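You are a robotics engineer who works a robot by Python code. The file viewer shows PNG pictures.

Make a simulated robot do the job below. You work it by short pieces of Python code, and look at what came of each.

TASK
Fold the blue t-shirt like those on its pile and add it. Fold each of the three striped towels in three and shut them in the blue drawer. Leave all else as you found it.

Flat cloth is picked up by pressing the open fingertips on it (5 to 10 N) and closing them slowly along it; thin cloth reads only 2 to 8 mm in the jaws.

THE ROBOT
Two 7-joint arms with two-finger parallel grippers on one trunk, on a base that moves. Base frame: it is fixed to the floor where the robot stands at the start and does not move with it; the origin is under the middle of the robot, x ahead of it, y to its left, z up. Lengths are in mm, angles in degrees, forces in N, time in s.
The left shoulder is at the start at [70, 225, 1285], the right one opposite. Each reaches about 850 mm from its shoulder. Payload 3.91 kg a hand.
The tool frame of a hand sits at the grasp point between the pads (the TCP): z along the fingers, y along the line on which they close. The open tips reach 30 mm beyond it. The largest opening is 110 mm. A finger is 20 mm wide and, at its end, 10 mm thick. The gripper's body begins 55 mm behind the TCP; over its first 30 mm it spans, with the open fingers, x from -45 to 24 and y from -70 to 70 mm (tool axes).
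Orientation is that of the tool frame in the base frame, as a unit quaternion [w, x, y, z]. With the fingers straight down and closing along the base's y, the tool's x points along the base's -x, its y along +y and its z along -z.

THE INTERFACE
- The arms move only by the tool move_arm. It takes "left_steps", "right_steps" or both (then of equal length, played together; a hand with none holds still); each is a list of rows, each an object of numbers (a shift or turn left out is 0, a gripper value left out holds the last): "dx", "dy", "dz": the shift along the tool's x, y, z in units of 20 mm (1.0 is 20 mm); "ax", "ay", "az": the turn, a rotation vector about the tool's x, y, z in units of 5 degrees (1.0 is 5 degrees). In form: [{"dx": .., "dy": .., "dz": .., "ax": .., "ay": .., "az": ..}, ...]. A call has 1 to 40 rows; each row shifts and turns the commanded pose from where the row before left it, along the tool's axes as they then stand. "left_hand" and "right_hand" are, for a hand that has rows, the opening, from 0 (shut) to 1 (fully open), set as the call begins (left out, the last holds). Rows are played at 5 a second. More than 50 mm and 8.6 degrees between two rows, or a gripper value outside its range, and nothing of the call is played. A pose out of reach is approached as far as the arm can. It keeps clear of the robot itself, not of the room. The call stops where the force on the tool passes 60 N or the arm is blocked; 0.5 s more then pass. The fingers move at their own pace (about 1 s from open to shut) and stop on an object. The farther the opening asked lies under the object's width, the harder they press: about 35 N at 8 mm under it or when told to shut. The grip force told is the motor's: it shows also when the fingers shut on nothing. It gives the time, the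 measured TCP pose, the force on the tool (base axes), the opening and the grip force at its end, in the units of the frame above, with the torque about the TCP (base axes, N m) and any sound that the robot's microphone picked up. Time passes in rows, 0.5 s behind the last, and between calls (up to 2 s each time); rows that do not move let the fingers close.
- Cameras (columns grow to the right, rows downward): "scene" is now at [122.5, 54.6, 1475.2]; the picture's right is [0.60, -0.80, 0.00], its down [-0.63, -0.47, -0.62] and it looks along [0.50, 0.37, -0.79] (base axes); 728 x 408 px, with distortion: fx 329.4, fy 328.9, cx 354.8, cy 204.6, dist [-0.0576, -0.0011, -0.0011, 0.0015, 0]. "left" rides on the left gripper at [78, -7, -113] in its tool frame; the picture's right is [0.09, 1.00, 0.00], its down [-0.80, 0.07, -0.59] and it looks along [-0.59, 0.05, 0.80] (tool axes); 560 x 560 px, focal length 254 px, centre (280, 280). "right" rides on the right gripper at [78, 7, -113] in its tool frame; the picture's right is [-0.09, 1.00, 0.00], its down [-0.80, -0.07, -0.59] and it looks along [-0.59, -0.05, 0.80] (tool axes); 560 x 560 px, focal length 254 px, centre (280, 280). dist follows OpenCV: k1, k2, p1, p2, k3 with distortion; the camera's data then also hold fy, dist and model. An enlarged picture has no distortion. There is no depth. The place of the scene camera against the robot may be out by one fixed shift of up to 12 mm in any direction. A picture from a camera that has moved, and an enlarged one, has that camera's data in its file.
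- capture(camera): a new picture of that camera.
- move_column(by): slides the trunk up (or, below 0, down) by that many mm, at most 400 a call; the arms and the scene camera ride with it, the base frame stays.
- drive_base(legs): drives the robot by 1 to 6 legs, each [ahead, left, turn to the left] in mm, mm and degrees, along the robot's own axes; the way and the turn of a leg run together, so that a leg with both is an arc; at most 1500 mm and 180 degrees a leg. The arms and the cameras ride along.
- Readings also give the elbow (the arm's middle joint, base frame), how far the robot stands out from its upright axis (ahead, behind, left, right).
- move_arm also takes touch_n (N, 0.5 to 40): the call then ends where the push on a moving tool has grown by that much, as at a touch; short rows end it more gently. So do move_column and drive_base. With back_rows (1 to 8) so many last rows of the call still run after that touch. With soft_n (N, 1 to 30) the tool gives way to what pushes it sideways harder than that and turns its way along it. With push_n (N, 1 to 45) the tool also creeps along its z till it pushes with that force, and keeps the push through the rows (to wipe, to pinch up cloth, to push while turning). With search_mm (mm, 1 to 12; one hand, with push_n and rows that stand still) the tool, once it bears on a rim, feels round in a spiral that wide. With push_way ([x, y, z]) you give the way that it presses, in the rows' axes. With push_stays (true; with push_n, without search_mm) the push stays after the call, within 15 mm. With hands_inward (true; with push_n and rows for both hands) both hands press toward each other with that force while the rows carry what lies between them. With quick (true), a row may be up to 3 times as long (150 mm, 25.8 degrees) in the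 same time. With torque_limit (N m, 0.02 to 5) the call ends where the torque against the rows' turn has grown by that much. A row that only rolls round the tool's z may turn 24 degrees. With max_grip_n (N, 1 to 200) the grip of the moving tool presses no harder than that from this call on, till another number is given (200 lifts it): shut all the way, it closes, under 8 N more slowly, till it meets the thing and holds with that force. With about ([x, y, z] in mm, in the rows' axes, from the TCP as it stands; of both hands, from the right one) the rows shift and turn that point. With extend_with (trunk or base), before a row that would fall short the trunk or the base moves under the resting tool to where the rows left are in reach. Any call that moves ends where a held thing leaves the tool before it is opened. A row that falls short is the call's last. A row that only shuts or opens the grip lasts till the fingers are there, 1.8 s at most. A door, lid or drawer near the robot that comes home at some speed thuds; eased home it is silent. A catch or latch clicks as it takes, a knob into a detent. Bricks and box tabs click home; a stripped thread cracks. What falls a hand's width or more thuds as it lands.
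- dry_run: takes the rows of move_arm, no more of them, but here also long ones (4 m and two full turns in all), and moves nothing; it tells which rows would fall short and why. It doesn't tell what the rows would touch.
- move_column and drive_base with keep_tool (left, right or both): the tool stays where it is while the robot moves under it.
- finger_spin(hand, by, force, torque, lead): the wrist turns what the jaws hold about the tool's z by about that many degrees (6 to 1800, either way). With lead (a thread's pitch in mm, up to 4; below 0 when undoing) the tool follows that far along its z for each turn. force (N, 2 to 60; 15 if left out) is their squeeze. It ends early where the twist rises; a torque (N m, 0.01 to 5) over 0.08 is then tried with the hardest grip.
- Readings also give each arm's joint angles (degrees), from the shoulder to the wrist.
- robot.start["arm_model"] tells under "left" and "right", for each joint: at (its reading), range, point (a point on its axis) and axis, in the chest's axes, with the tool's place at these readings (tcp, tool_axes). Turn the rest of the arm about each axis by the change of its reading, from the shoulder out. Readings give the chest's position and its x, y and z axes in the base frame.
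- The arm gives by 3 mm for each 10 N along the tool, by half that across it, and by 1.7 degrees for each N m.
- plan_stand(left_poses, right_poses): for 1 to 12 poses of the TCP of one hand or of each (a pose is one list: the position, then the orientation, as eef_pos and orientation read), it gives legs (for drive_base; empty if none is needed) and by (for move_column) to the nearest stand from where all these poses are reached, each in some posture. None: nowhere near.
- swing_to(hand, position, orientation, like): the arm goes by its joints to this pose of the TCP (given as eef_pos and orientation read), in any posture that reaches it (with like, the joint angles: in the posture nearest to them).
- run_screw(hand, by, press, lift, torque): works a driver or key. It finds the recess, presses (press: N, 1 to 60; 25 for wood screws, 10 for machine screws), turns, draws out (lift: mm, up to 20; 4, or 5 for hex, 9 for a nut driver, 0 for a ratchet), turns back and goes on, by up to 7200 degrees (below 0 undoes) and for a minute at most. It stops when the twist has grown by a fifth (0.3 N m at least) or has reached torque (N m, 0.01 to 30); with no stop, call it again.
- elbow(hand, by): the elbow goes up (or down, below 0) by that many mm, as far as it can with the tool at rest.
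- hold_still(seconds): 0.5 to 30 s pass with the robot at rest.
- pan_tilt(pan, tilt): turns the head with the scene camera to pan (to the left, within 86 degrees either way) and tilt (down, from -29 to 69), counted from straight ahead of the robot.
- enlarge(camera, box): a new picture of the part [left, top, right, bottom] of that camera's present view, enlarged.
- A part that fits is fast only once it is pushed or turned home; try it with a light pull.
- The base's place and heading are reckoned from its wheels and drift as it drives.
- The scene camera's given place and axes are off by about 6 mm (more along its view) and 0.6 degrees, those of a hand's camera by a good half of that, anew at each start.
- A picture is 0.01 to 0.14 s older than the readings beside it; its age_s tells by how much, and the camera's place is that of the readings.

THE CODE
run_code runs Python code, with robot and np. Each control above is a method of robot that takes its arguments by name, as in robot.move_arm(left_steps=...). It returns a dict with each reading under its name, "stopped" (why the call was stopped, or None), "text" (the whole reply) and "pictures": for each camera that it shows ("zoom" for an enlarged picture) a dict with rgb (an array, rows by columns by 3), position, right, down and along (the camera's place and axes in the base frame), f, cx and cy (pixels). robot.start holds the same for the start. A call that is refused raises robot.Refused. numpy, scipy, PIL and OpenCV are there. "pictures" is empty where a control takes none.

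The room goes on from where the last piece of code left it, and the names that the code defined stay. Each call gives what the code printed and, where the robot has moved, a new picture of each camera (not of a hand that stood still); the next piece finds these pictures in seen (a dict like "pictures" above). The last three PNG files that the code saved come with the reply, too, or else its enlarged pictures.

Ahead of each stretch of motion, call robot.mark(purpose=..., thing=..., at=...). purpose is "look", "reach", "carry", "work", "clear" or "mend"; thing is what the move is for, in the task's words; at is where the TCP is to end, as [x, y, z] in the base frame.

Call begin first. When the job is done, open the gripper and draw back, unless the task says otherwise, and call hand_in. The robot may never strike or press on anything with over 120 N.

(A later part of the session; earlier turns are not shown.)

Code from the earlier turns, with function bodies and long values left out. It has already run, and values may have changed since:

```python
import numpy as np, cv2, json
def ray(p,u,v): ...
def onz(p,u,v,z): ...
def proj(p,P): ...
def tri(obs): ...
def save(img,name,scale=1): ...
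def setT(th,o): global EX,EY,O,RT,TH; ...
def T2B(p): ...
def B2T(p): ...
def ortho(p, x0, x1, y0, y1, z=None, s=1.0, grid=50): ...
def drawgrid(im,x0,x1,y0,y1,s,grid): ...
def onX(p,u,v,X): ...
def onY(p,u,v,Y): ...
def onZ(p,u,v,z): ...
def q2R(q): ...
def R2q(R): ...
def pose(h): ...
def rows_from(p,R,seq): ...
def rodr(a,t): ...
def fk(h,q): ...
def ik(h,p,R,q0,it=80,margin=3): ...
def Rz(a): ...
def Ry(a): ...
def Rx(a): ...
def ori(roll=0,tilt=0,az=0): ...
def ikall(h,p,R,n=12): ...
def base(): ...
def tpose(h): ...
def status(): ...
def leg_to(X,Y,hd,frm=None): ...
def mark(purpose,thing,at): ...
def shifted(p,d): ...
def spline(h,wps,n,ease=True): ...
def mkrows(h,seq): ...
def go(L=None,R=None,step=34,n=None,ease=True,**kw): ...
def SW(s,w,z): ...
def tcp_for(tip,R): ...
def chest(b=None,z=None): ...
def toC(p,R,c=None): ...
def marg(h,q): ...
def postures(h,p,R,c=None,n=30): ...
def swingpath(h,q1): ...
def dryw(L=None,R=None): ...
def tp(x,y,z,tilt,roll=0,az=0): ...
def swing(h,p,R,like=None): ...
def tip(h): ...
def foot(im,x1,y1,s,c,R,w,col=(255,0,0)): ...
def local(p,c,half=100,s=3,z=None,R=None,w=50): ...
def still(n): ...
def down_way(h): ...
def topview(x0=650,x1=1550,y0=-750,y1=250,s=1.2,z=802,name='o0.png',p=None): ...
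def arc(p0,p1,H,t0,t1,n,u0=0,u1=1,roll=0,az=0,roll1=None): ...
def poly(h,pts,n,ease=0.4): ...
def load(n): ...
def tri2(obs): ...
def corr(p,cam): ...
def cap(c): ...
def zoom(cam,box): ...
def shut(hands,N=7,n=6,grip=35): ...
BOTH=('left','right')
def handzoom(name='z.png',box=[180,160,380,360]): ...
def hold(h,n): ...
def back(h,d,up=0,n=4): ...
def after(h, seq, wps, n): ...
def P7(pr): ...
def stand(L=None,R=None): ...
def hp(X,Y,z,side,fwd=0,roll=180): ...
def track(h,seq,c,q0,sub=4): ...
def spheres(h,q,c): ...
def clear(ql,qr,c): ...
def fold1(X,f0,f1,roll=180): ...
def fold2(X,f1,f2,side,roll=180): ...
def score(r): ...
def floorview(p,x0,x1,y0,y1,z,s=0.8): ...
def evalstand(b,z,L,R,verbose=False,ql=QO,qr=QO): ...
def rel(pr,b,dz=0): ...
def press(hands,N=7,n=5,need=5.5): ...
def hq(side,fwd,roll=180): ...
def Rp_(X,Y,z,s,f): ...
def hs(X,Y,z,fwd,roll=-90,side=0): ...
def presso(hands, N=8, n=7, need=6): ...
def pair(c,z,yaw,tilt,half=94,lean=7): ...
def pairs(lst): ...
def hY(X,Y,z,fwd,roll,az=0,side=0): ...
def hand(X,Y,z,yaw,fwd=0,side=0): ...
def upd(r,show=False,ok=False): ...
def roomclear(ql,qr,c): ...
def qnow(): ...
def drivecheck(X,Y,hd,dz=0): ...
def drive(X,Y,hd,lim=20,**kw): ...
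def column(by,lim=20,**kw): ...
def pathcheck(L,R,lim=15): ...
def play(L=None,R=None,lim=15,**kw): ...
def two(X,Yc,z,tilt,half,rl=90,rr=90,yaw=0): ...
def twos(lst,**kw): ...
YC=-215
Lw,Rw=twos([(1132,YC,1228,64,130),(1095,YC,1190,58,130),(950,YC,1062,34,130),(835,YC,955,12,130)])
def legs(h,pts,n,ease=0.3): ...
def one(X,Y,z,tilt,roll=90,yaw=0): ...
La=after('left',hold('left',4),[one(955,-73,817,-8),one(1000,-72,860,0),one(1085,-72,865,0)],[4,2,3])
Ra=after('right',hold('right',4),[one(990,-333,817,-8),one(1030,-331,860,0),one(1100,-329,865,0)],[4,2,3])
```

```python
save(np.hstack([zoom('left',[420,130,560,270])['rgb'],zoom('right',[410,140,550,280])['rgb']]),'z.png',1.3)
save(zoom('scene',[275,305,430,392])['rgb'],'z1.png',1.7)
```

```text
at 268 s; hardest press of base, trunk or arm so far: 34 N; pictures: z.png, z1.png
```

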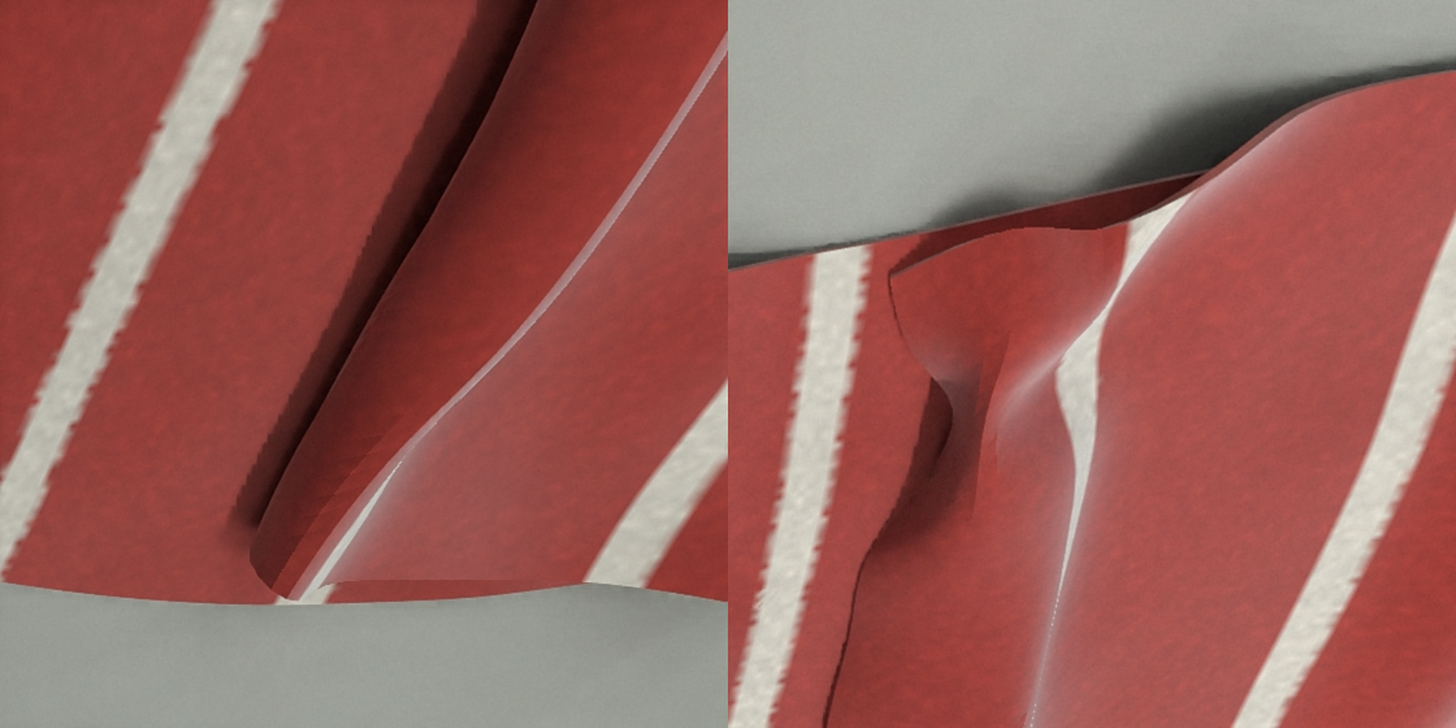

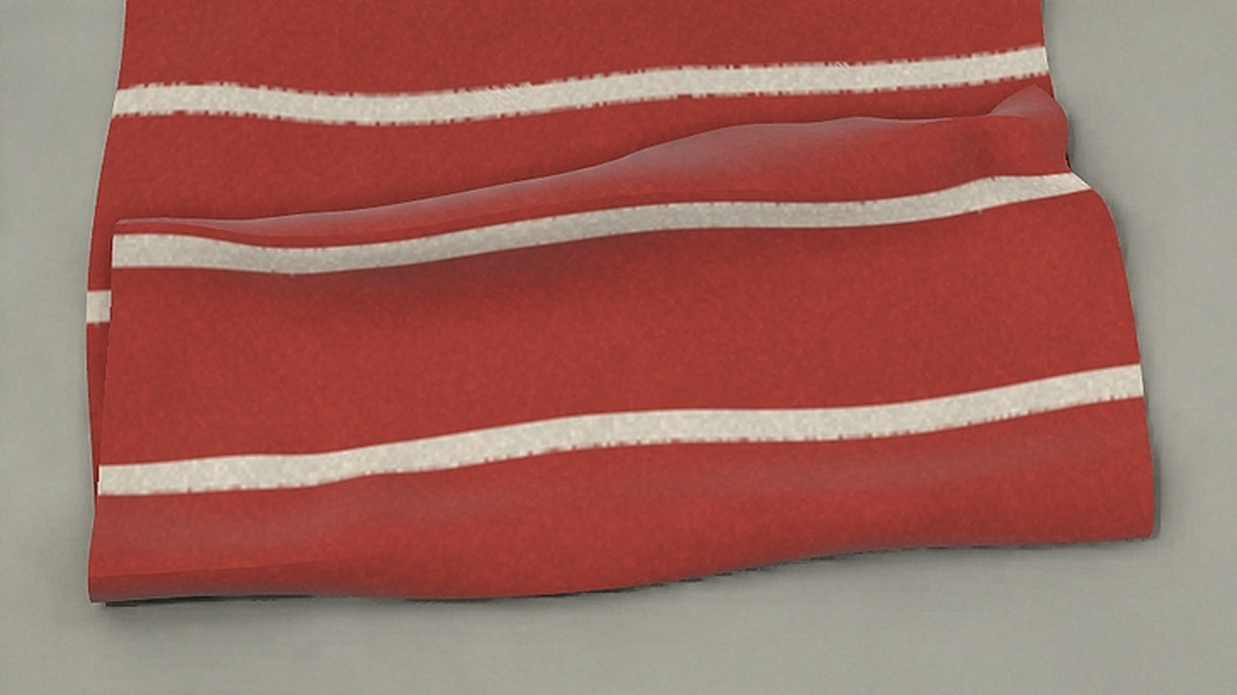

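```python
Lw=[one(915,-76,850,0),one(907,-76,822,0),one(907,-76,804.3,0)];Rw=[one(950,-326,850,0),one(941,-326,822,0),one(941,-326,804.3,0)]
mark('mend','red striped towel',Lw[-1][0])
go(Lw,Rw,n=11)
handzoom('z1.png')
upd(robot.move_arm(left_steps=still(7),right_steps=still(7),left_hand=0,right_hand=0,max_grip_n=30),True)
print(tip('left'),tip('right'))
handzoom()
```

```text
t 270.7 base(T) [ 558.6 -212.3    0.2] chest z 1389.1 head [0.1, 52.0]
  left [906.6 -76.1 833.7] z [0.0, -0.0, -1.0] x [0.0, -1.0, 0.0] w 39.9 gf 0.1 F [0.4 0.6 3.7] q [70, 30, -124, 95, -46, -22, -118] elb [ 875.  143. 1286.]
  right [ 941.2 -325.   833.9] z [0.0, -0.0, -1.0] x [0.0, -1.0, 0.0] w 40.2 gf 0.0 F [-1.8  1.4  1.1] q [70, 22, -122, 87, -49, -17, 64] elb [ 892. -542. 1282.]
t 273.6 base(T) [ 558.6 -212.3    0.2] chest z 1389.1 head [0.1, 52.0]
  left [906.6 -75.3 836.7] z [-0.01, 0.01, -1.0] x [-0.0, -1.0, -0.01] w 4.6 gf 29.1 F [ 0.3  4.9 12.1] q [70, 30, -124, 95, -48, -21, -118] elb [ 877.  143. 1287.]
  right [ 940.8 -325.2  833.9] z [0.0, -0.01, -1.0] x [0.0, -1.0, 0.01] w 2.7 gf 34.7 F [-1.7  1.8  1.8] q [70, 23, -122, 87, -49, -17, 64] elb [ 892. -542. 1282.]
[906.4 -75.1 806.7] [ 940.9 -325.4  803.9]
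at 274 s; hardest press of base, trunk or arm so far: 34 N; pictures: scene, right, left, z1.png, z.png
```

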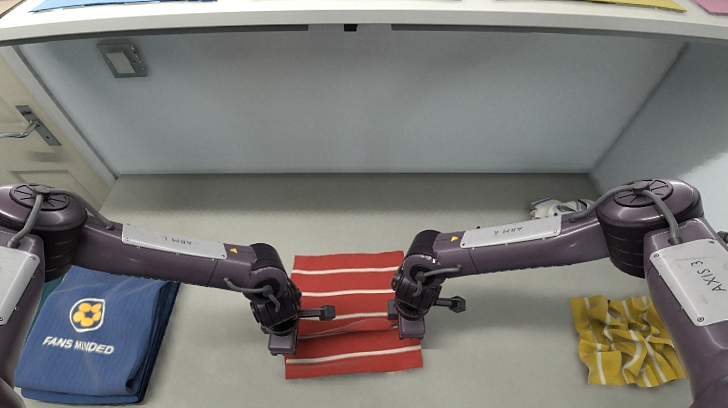

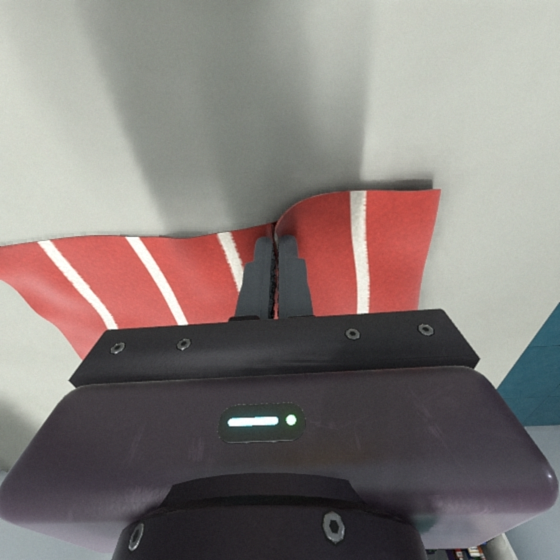

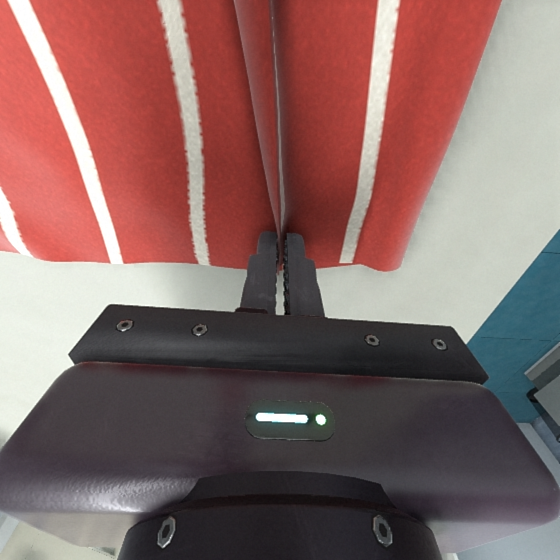

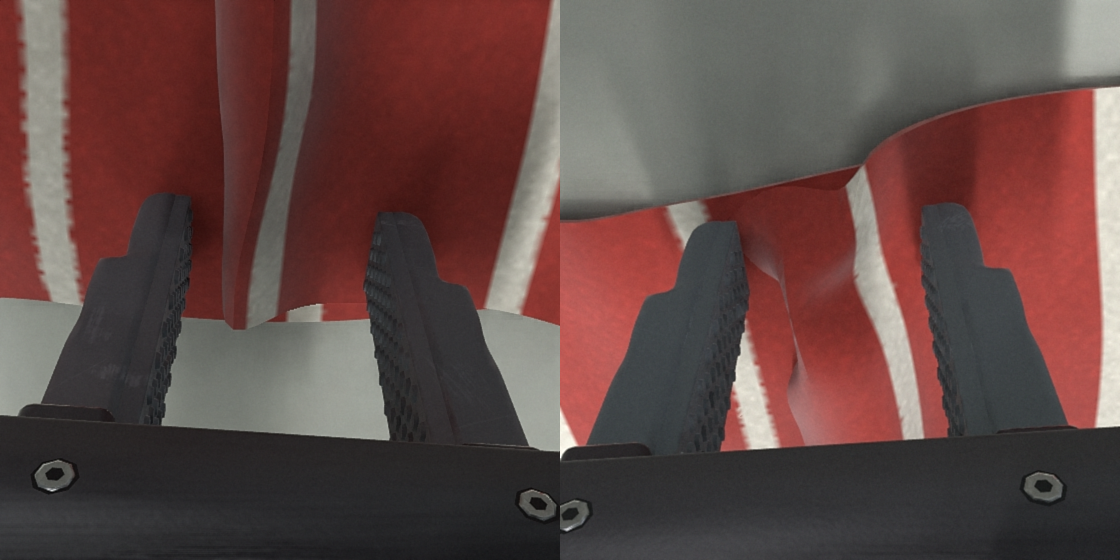

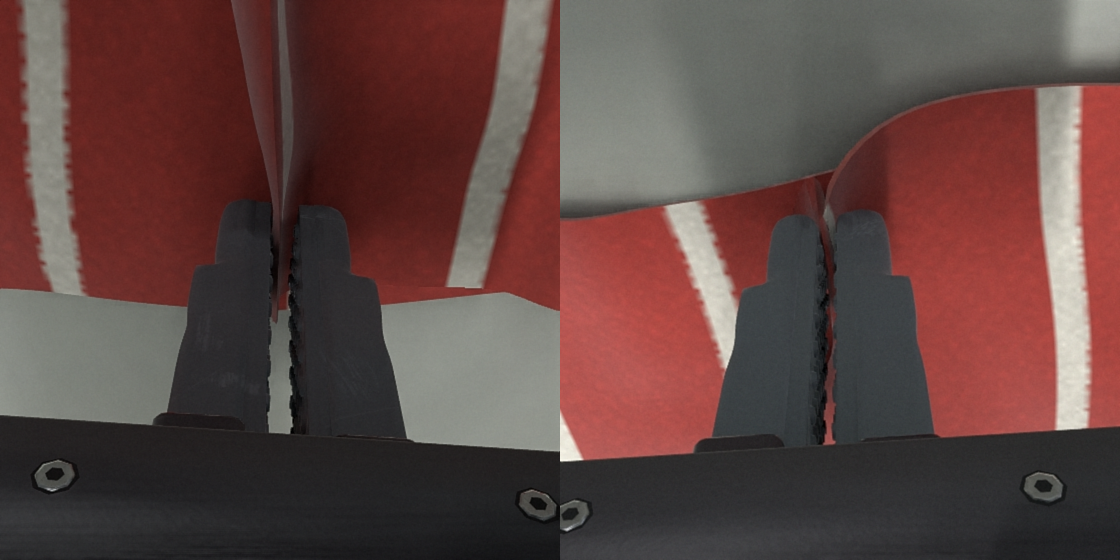

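```python
Lw=[one(899,-76,818,12),one(882,-76,834,50)];Rw=[one(931,-325,817,12),one(910,-325,834,50)]
mark('mend','red striped towel',Lw[-1][0])
go(Lw,Rw,n=9)
handzoom(box=[150,100,410,360])
P4=topview(700,1300,-500,100,s=1.6)
```

```text
DRY: left hand would fall short: row 8, 9 (row 8: joint 3, 7 at its end (1 is at the shoulder); short by 4.0 mm and 5.0 degrees; another posture of the arm reaches the last pose; with extend_with the robot looks for a place from which the rows are in reach)
Traceback (most recent call last):
  File "code99", line 4, in <module>
    go(Lw,Rw,n=9)
    ~~^^^^^^^^^^^
  File "code13", line 35, in go
    return play(spline('left',L,n,ease) if L is not None else None,spline('right',R,n,ease) if R is not None else None,**kw)
  File "code89", line 10, in play
    pathcheck(L,R,lim);return _play(L,R,**kw)
                              ~~~~~^^^^^^^^^^
  File "code13", line 26, in play
    if not dry: raise RuntimeError('not in reach')
                ^^^^^^^^^^^^^^^^^^^^^^^^^^^^^^^^^^
RuntimeError: not in reach
at 274 s; hardest press of base, trunk or arm so far: 34 N; pictures: scene
```

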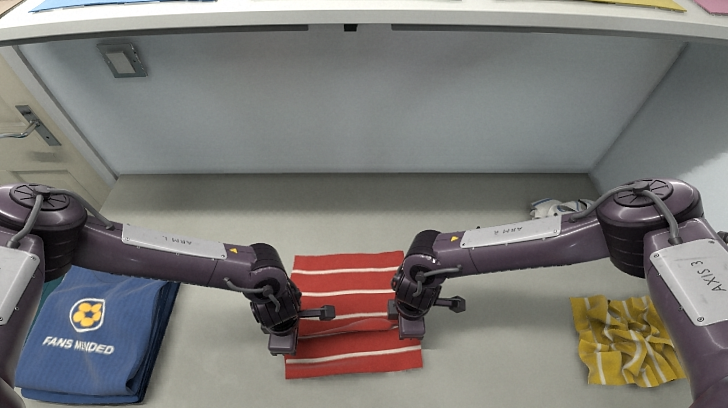

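```python
Lw=[one(899,-76,818,10),one(882,-76,834,41)];Rw=[one(931,-325,817,10),one(910,-325,834,45)]
mark('mend','red striped towel',Lw[-1][0])
go(Lw,Rw,n=8)
handzoom(box=[150,100,410,360])
P4=topview(700,1300,-500,100,s=1.6)
```

```text
t 276.7 base(T) [ 558.6 -212.3    0.2] chest z 1388.7 head [0.1, 52.0]
  left [865.  -77.3 853.3] z [0.62, 0.0, -0.78] x [0.01, -1.0, 0.0] w 2.5 gf 34.9 F [3.  0.3 1.6] q [58, 31, -148, 108, 42, -69, -172] elb [ 843.  154. 1238.]
  right [ 888.4 -324.2  855.1] z [0.71, 0.0, -0.71] x [-0.0, -1.0, -0.0] w 2.7 gf 34.5 F [-0.9  0.3 -2.1] q [54, 24, -146, 101, 56, -72, -3] elb [ 844. -557. 1212.]
at 277 s; hardest press of base, trunk or arm so far: 34 N; pictures: scene, right, left, z.png, o0.png
```

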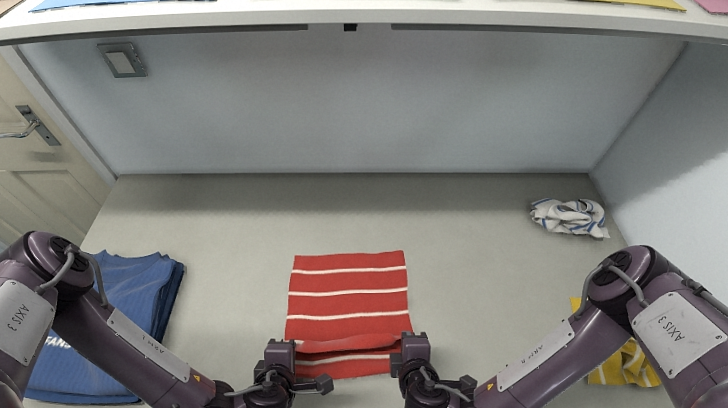

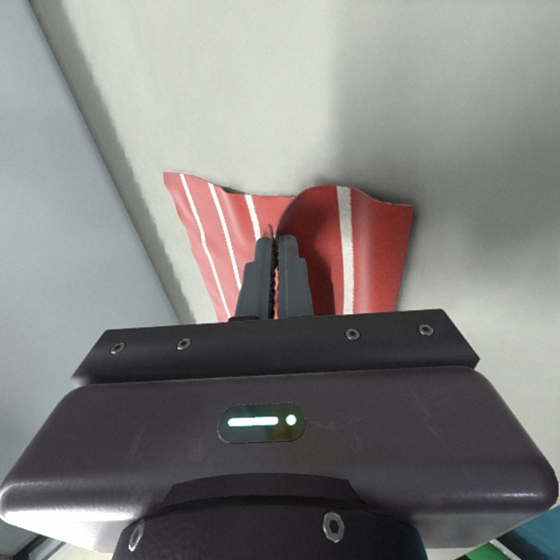

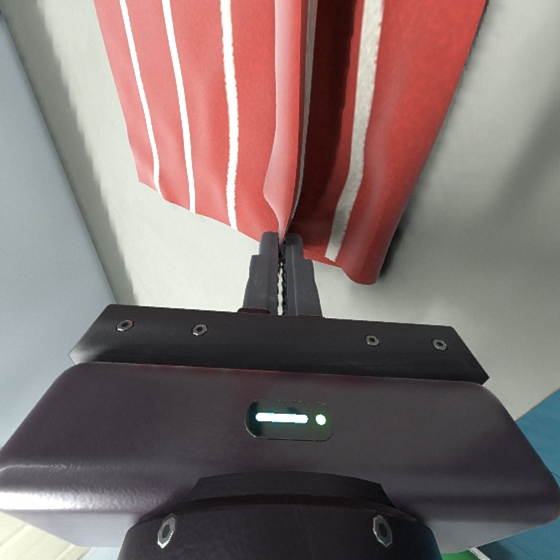

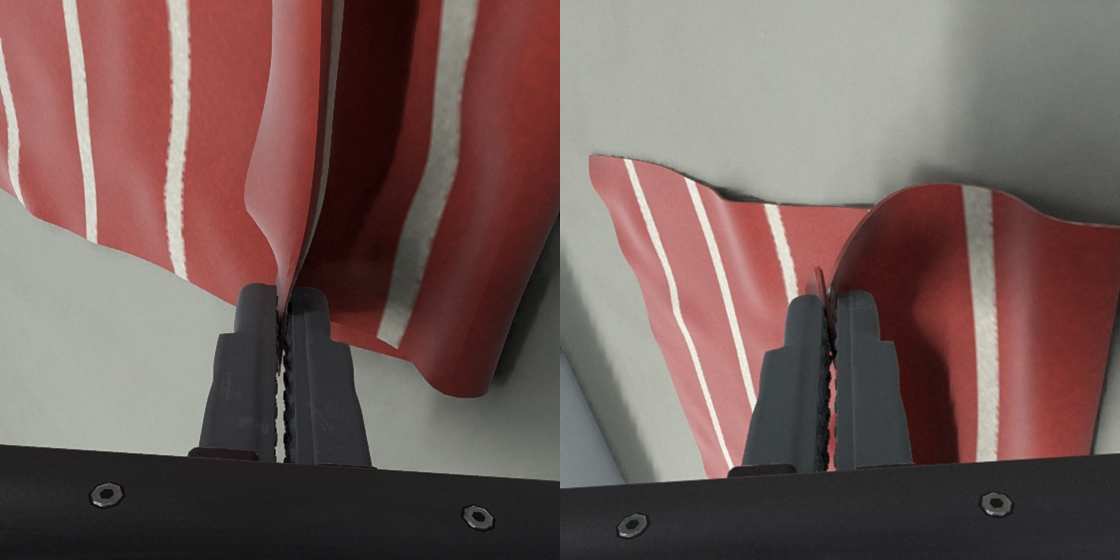

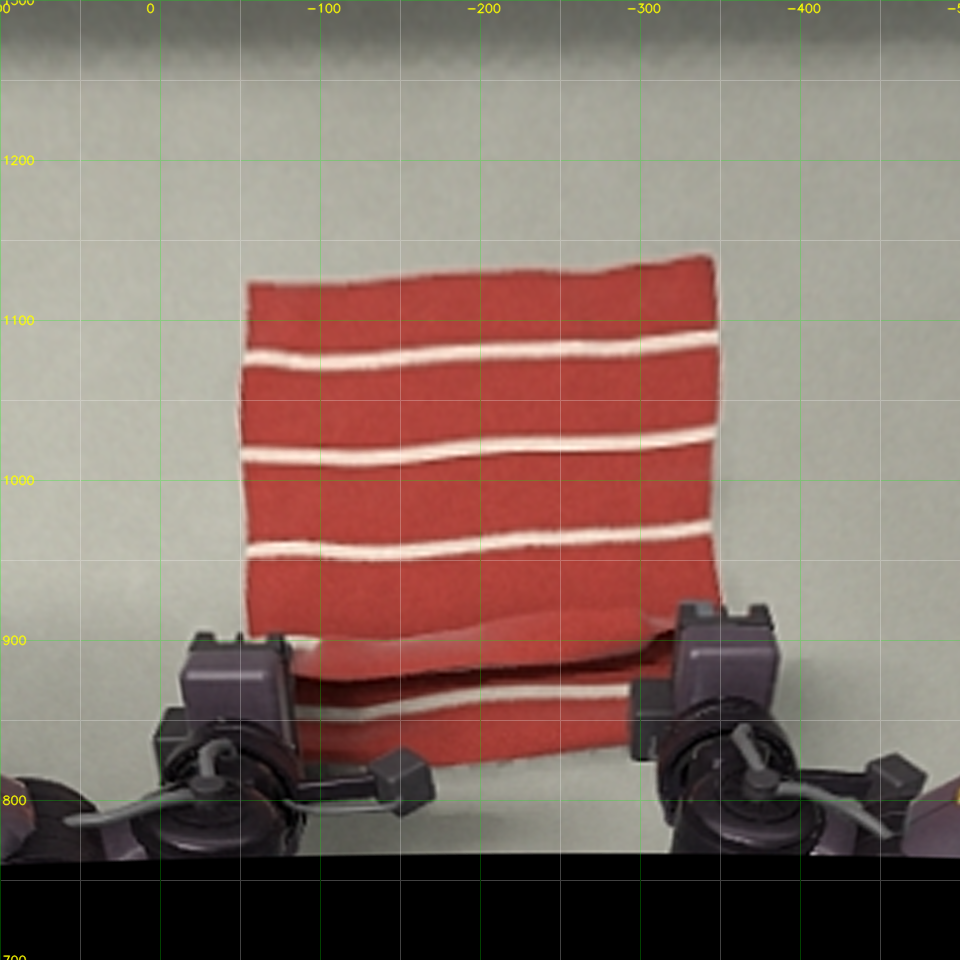

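```python
Lw=[one(909,-75,817,41)];Rw=[one(933,-326,817,45)]
mark('mend','red striped towel',Lw[-1][0])
go(Lw,Rw,n=4)
mark('clear','red striped towel',one(900,-75,880,25)[0])
La=after('left',hold('left',3)+back('left',30,10,3),[one(900,-75,880,25)],[3])
Ra=after('right',hold('right',3)+back('right',30,10,3),[one(925,-326,880,25)],[3])
play(La,Ra,lg=0.17,rg=0.17)
handzoom(box=[100,50,460,410])
P4=topview(700,1300,-500,100,s=1.6)
```

```text
t 278.5 base(T) [ 558.6 -212.3    0.2] chest z 1389.0 head [0.1, 52.0]
  left [888.9 -75.2 839.5] z [0.65, 0.0, -0.76] x [0.01, -1.0, 0.0] w 2.5 gf 34.7 F [2.2 1.5 2.8] q [57, 32, -145, 103, 39, -66, -170] elb [ 838.  154. 1233.]
  right [ 911.9 -326.6  838.1] z [0.71, 0.0, -0.71] x [-0.0, -1.0, -0.0] w 2.7 gf 35.5 F [-1.5  0.8 -2. ] q [47, 30, -134, 97, 50, -65, -7] elb [ 815. -580. 1196.]
DRY: left hand would fall short: row 5, 6 (row 5: joint 3, 7 at its end (1 is at the shoulder); short by 8.0 mm and 1.0 degrees; another posture of the arm reaches the last pose; with extend_with the robot looks for a place from which the rows are in reach)
Traceback (most recent call last):
  File "code101", line 8, in <module>
    play(La,Ra,lg=0.17,rg=0.17)
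    ~~~~^^^^^^^^^^^^^^^^^^^^^^^
  File "code89", line 10, in play
    pathcheck(L,R,lim);return _play(L,R,**kw)
                              ~~~~~^^^^^^^^^^
  File "code13", line 26, in play
    if not dry: raise RuntimeError('not in reach')
                ^^^^^^^^^^^^^^^^^^^^^^^^^^^^^^^^^^
RuntimeError: not in reach
at 279 s; hardest press of base, trunk or arm so far: 34 N; pictures: scene, right, left
```

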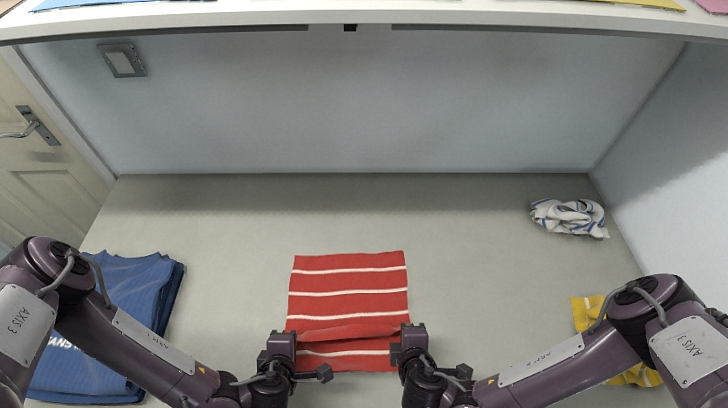

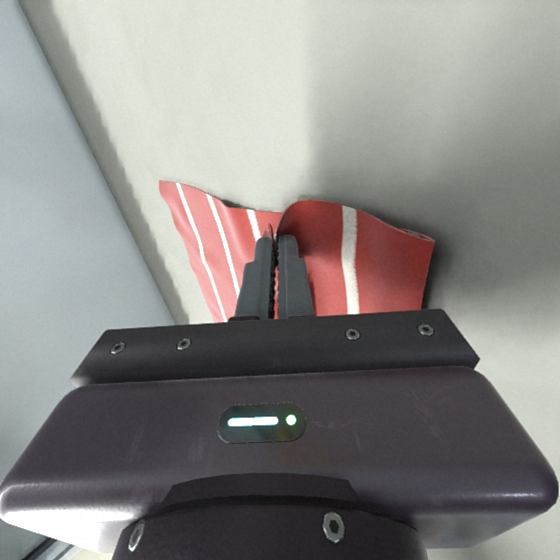

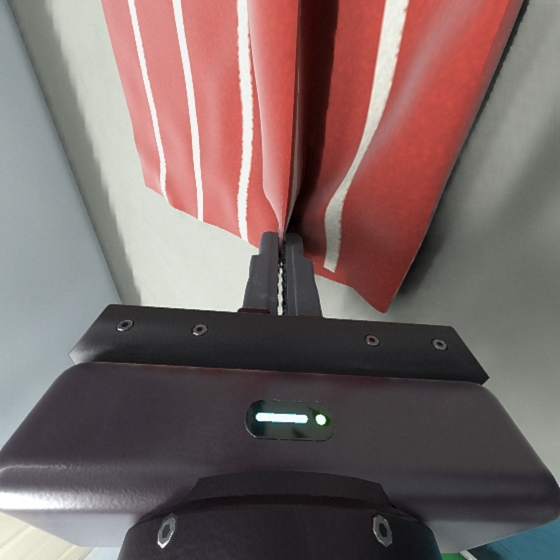

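```python
mark('clear','red striped towel',one(905,-75,880,20)[0])
La=after('left',hold('left',3),[one(893,-75,845,33),one(905,-75,880,20)],[3,3])
Ra=after('right',hold('right',3),[one(915,-326,845,38),one(930,-326,880,20)],[3,3])
play(La,Ra,lg=0.17,rg=0.17)
handzoom(box=[100,50,460,410])
P4=topview(700,1300,-500,100,s=1.6)
```

```text
t 281.7 base(T) [ 558.6 -212.3    0.2] chest z 1389.0 head [0.1, 52.0]
  left [894.7 -74.4 909.2] z [0.35, -0.0, -0.94] x [0.0, -1.0, 0.01] w 18.6 gf 0.1 F [ 1.6 -0.4  1.8] q [45, 51, -94, 118, -44, -58, -138] elb [ 772.  227. 1244.]
  right [ 918.8 -325.7  908.5] z [0.34, -0.01, -0.94] x [0.0, -1.0, 0.01] w 18.8 gf 0.1 F [-1.1  0.2  0.1] q [17, 41, -59, 112, -48, -68, 21] elb [ 708. -625. 1163.]
at 282 s; hardest press of base, trunk or arm so far: 34 N; pictures: scene, right, left, z.png, o0.png
```

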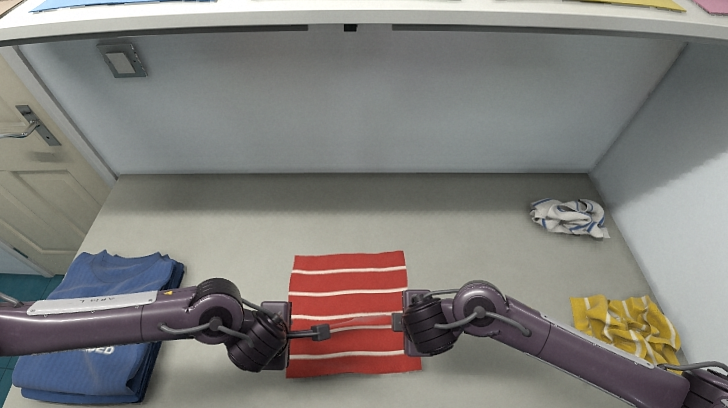

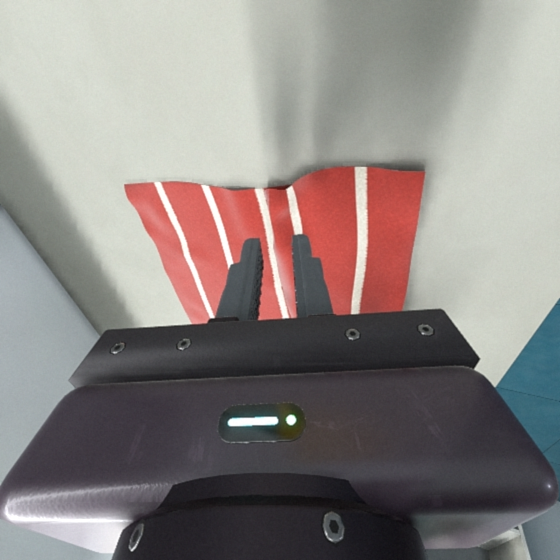

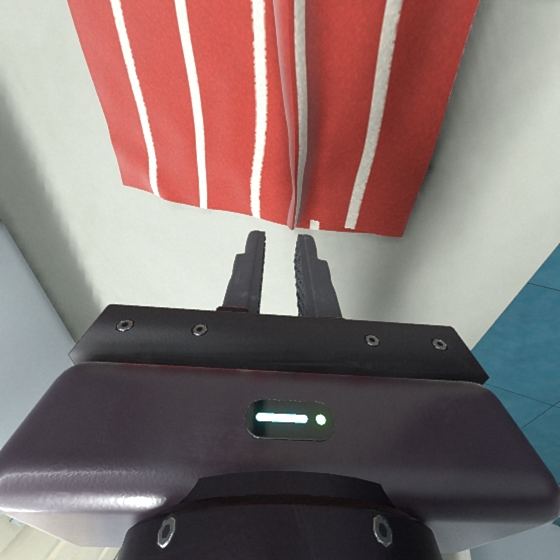

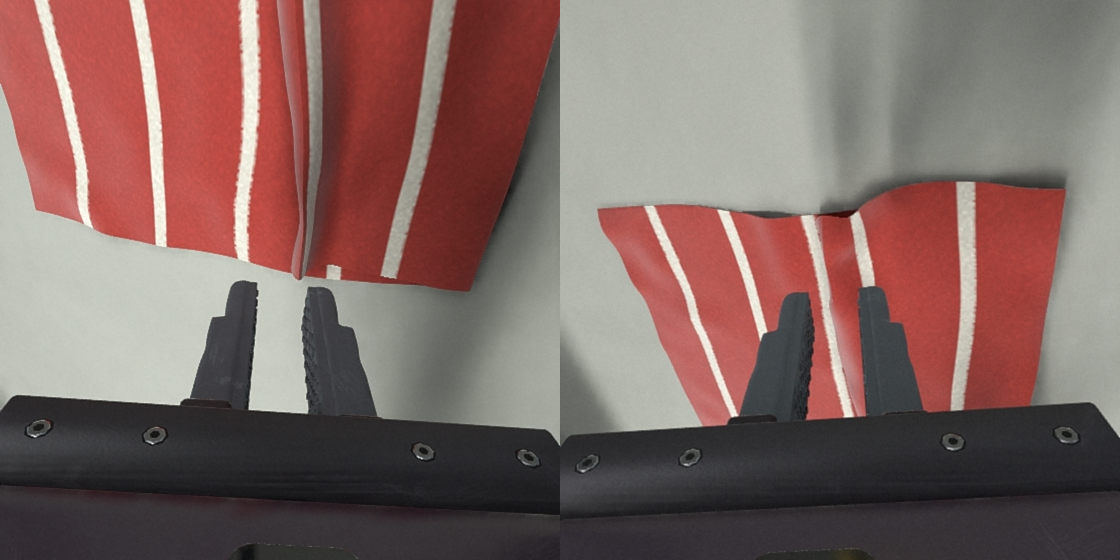

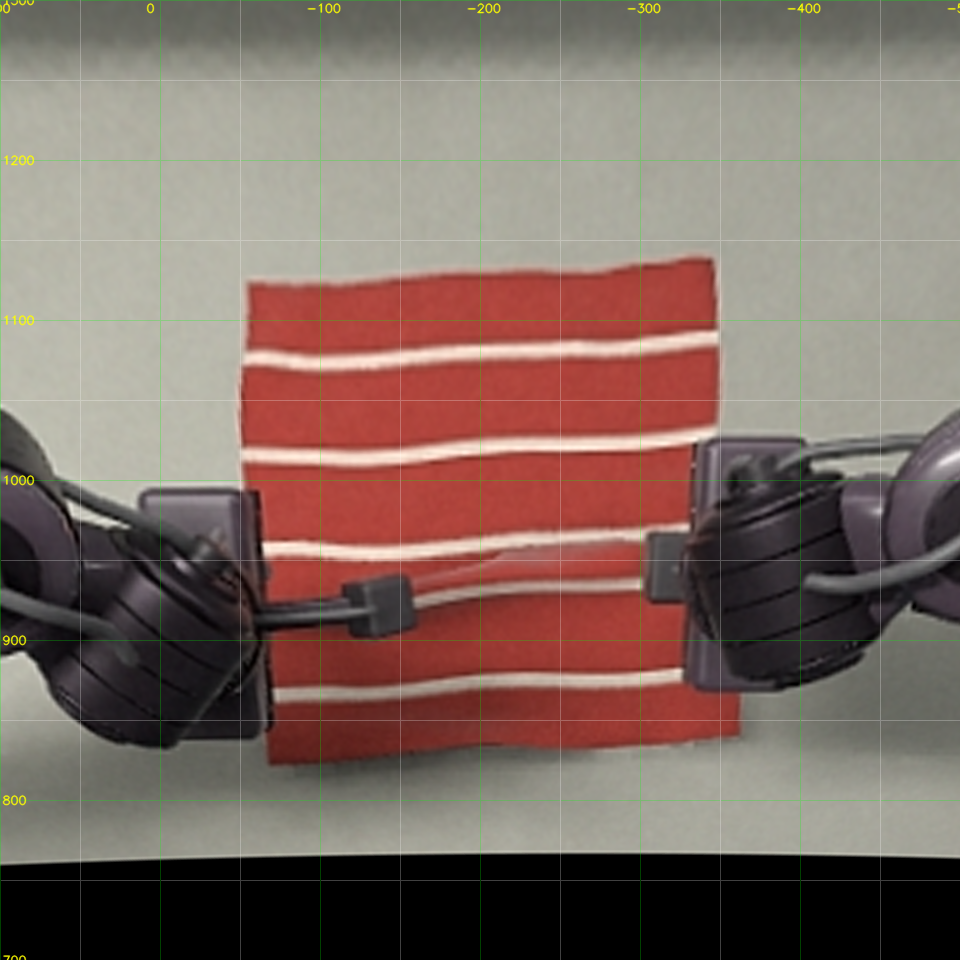

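```python
a=zoom('left',[245,150,335,240])['rgb'];b=zoom('left',[230,0,340,110])['rgb']
save(np.clip(np.hstack([a,b])*1.5,0,255).astype(np.uint8),'z.png',1.3)
```

```text
at 282 s; hardest press of base, trunk or arm so far: 34 N; pictures: z.png
```

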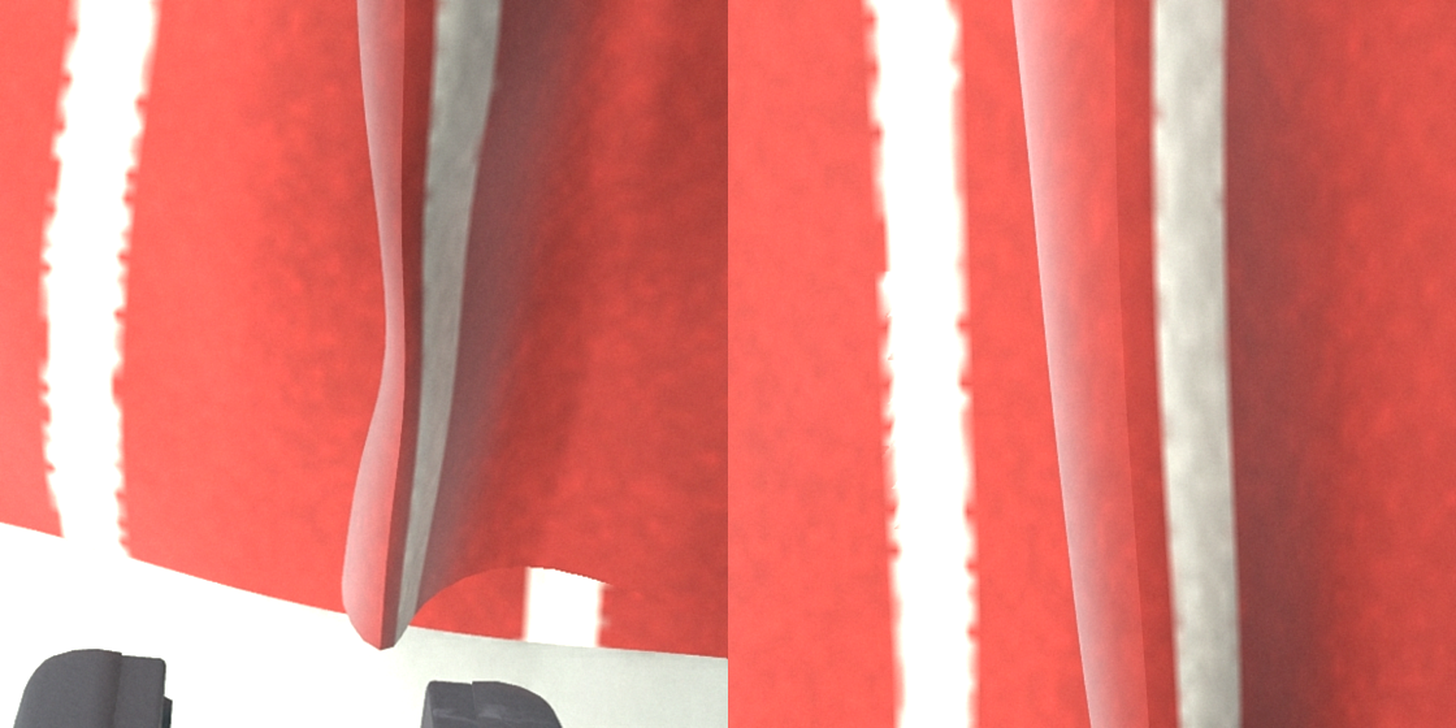

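```python
Lw=[one(1000,-72,880,8,180),one(1095,-70,840,0,270,2),one(1099,-70,806,0,270,2)]
Rw=[one(1010,-325,880,8,90),one(1112,-324,840,0,90,3),one(1115,-324,806,0,90,3)]
mark('reach','red striped towel',Lw[-1][0])
n=28
La=after('left',[tpose('left')],Lw,[12,13,3])[1:];Ra=after('right',[tpose('right')],Rw,[12,13,3])[1:]
play(La,Ra,lg=34/110,rg=34/110)
presso(BOTH,N=7,n=6,need=5)
handzoom('z1.png')
upd(robot.move_arm(left_steps=still(6),right_steps=still(6),left_hand=0,right_hand=0,push_n=7,max_grip_n=20),True)
handzoom()
```

```text
t 288.4 base(T) [ 558.6 -212.3    0.2] chest z 1389.6 head [0.1, 52.0]
  left [1099.9  -71.3  835.4] z [0.0, 0.01, -1.0] x [-0.03, 1.0, 0.01] w 33.6 gf 0.0 F [ 1.8 -0.   2.2] q [41, 12, -44, 43, -62, -50, -2] elb [ 833.   58. 1175.]
  right [1116.6 -324.1  836.3] z [0.0, 0.0, -1.0] x [0.05, -1.0, -0.0] w 33.8 gf 0.1 F [-0.6  0.6  1.5] q [46, 6, -47, 33, -59, -48, -8] elb [ 855. -457. 1191.]
press [6.5, 6.1] [array([1099.9,  -71.2,  801.6]), array([1116.2, -324.4,  801.8])] [[0.13, 0.54, 0.04], [-0.29, -0.1, 0.0]]
t 292.8 base(T) [ 558.6 -212.3    0.2] chest z 1389.7 head [0.1, 52.0]
  left [1099.7  -72.   832.2] z [-0.0, -0.0, -1.0] x [-0.03, 1.0, -0.0] w 8.2 gf 20.2 F [ 0.6 -0.1  7.4] q [41, 12, -44, 41, -61, -50, -3] elb [ 835.   55. 1176.]
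  right [1116.9 -323.1  832. ] z [0.0, 0.01, -1.0] x [0.06, -1.0, -0.0] w 10.0 gf 17.9 F [-1.   0.1  7.3] q [47, 4, -47, 30, -57, -47, -10] elb [ 857. -451. 1193.]
at 293 s; hardest press of base, trunk or arm so far: 34 N; pictures: scene, right, left, z1.png, z.png
```

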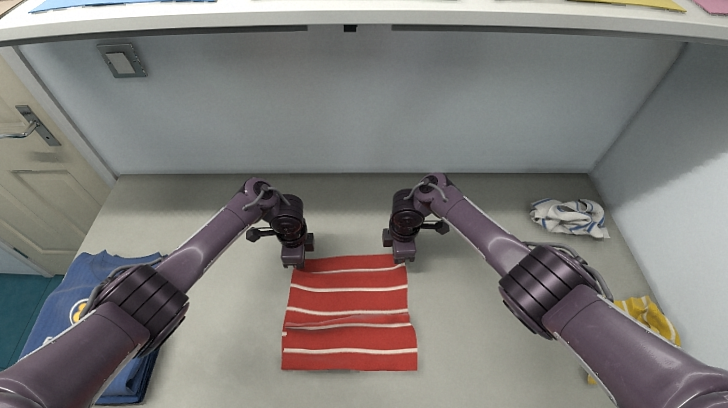

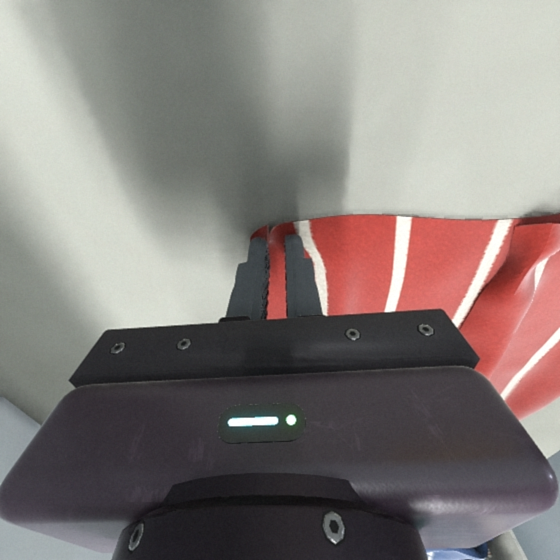

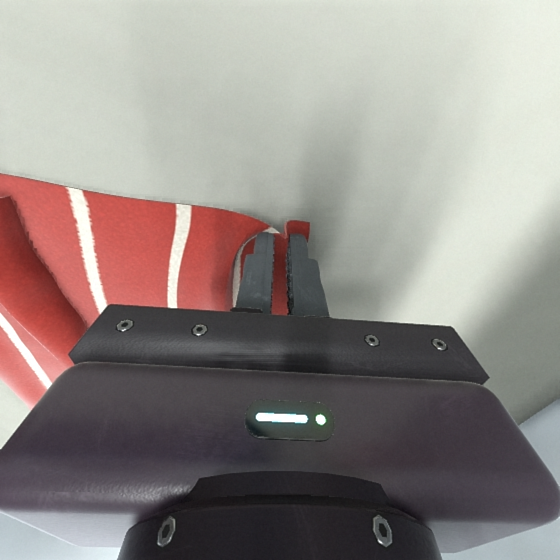

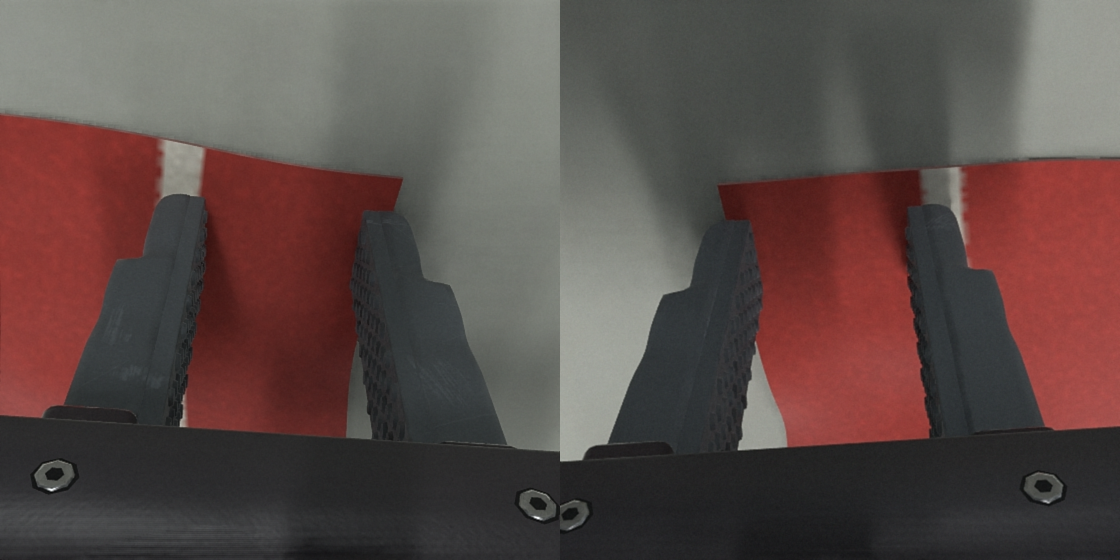

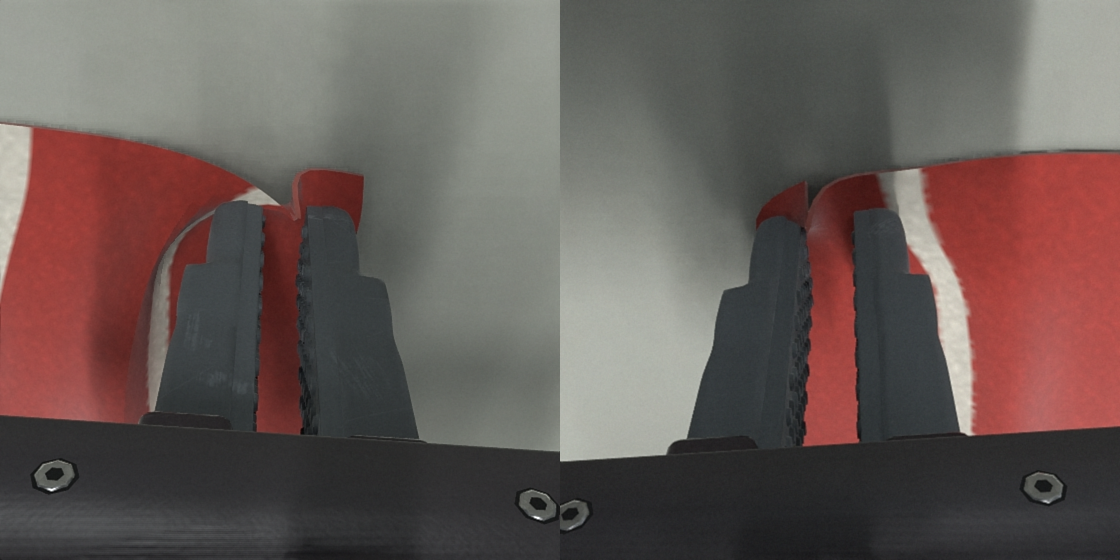

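```python
upd(robot.move_arm(left_steps=still(6),right_steps=still(6),left_hand=0,right_hand=0,push_n=4,max_grip_n=60),True)
handzoom()
```

```text
t 294.1 base(T) [ 558.6 -212.3    0.2] chest z 1389.6 head [0.1, 52.0]
  left [1099.8  -71.8  832.7] z [0.0, 0.0, -1.0] x [-0.03, 1.0, 0.0] w 1.8 gf 34.9 F [1.1 0.7 4.2] q [41, 12, -44, 42, -61, -50, -3] elb [ 833.   56. 1175.]
  right [1116.5 -323.1  832. ] z [0.0, 0.01, -1.0] x [0.06, -1.0, -0.0] w 1.8 gf 34.6 F [-0.8  0.8  3.7] q [46, 5, -47, 31, -57, -47, -9] elb [ 856. -454. 1192.]
at 294 s; hardest press of base, trunk or arm so far: 34 N; pictures: scene, right, left, z.png
```

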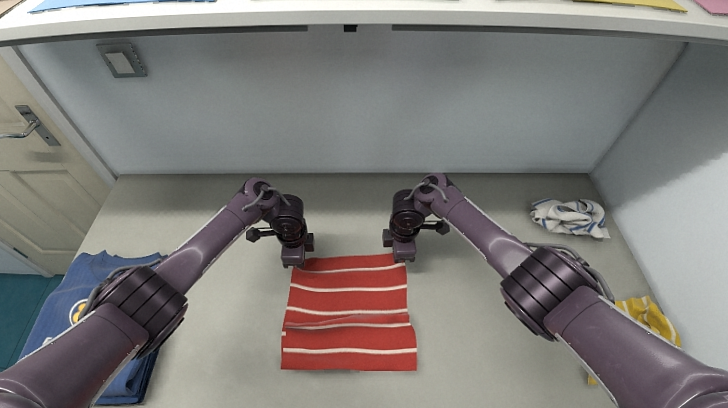

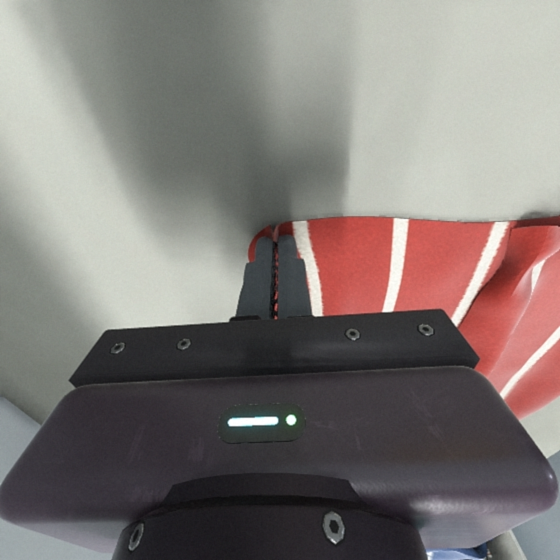

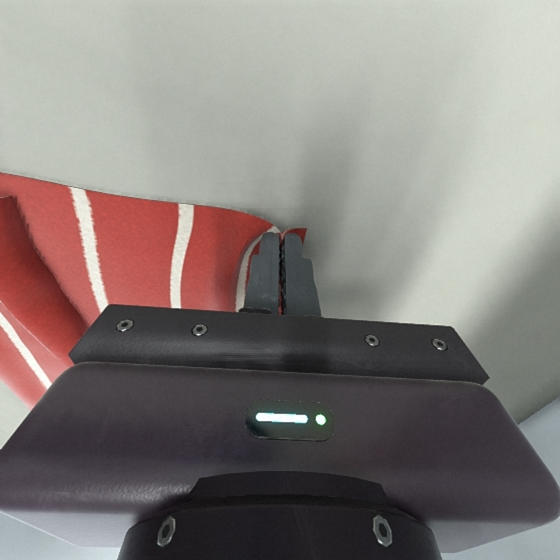

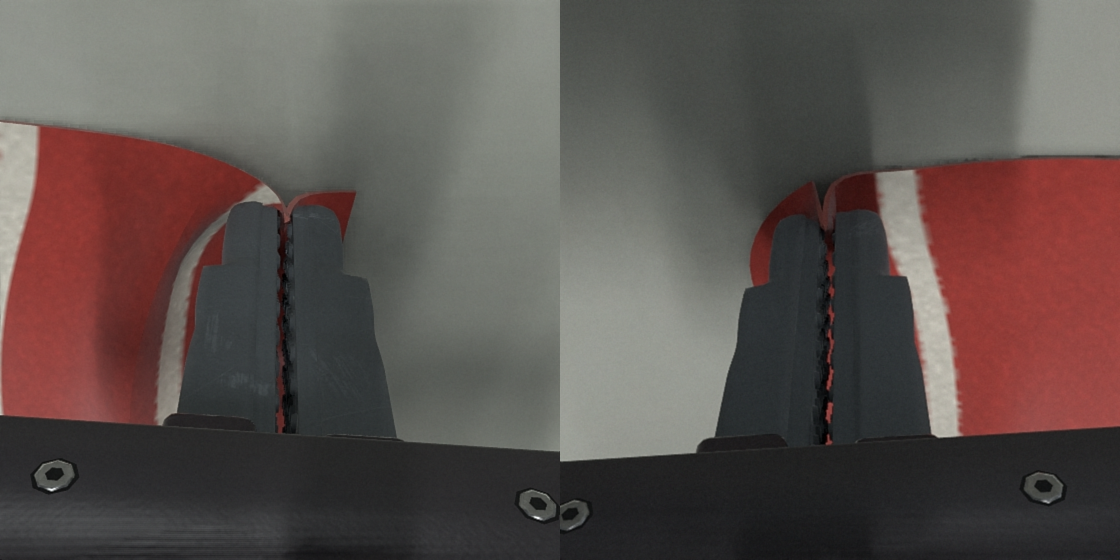

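```python
Lw=[one(1095,-71,812,2,270,2),one(1068,-71,838,6,270,2)];Rw=[one(1112,-323,812,2,90,3),one(1084,-323,838,6,90,3)]
mark('work','red striped towel',Lw[-1][0])
go(Lw,Rw,n=5)
handzoom(box=[150,110,410,370])
P4=topview(700,1300,-500,100,s=1.6)
```

```text
t 296.3 base(T) [ 558.6 -212.3    0.2] chest z 1389.6 head [0.1, 52.0]
  left [1064.1  -70.7  867.7] z [0.11, 0.0, -0.99] x [-0.03, 1.0, -0.0] w 1.8 gf 35.3 F [1.6 0.2 1.8] q [31, 22, -42, 69, -67, -55, 10] elb [ 787.  105. 1154.]
  right [1080.3 -324.   865.6] z [0.1, 0.0, -0.99] x [0.05, -1.0, 0.0] w 1.6 gf 35.0 F [0.1 0.9 0.4] q [36, 16, -47, 62, -65, -54, 7] elb [ 813. -513. 1162.]
at 296 s; hardest press of base, trunk or arm so far: 34 N; pictures: scene, right, left, z.png, o0.png
```

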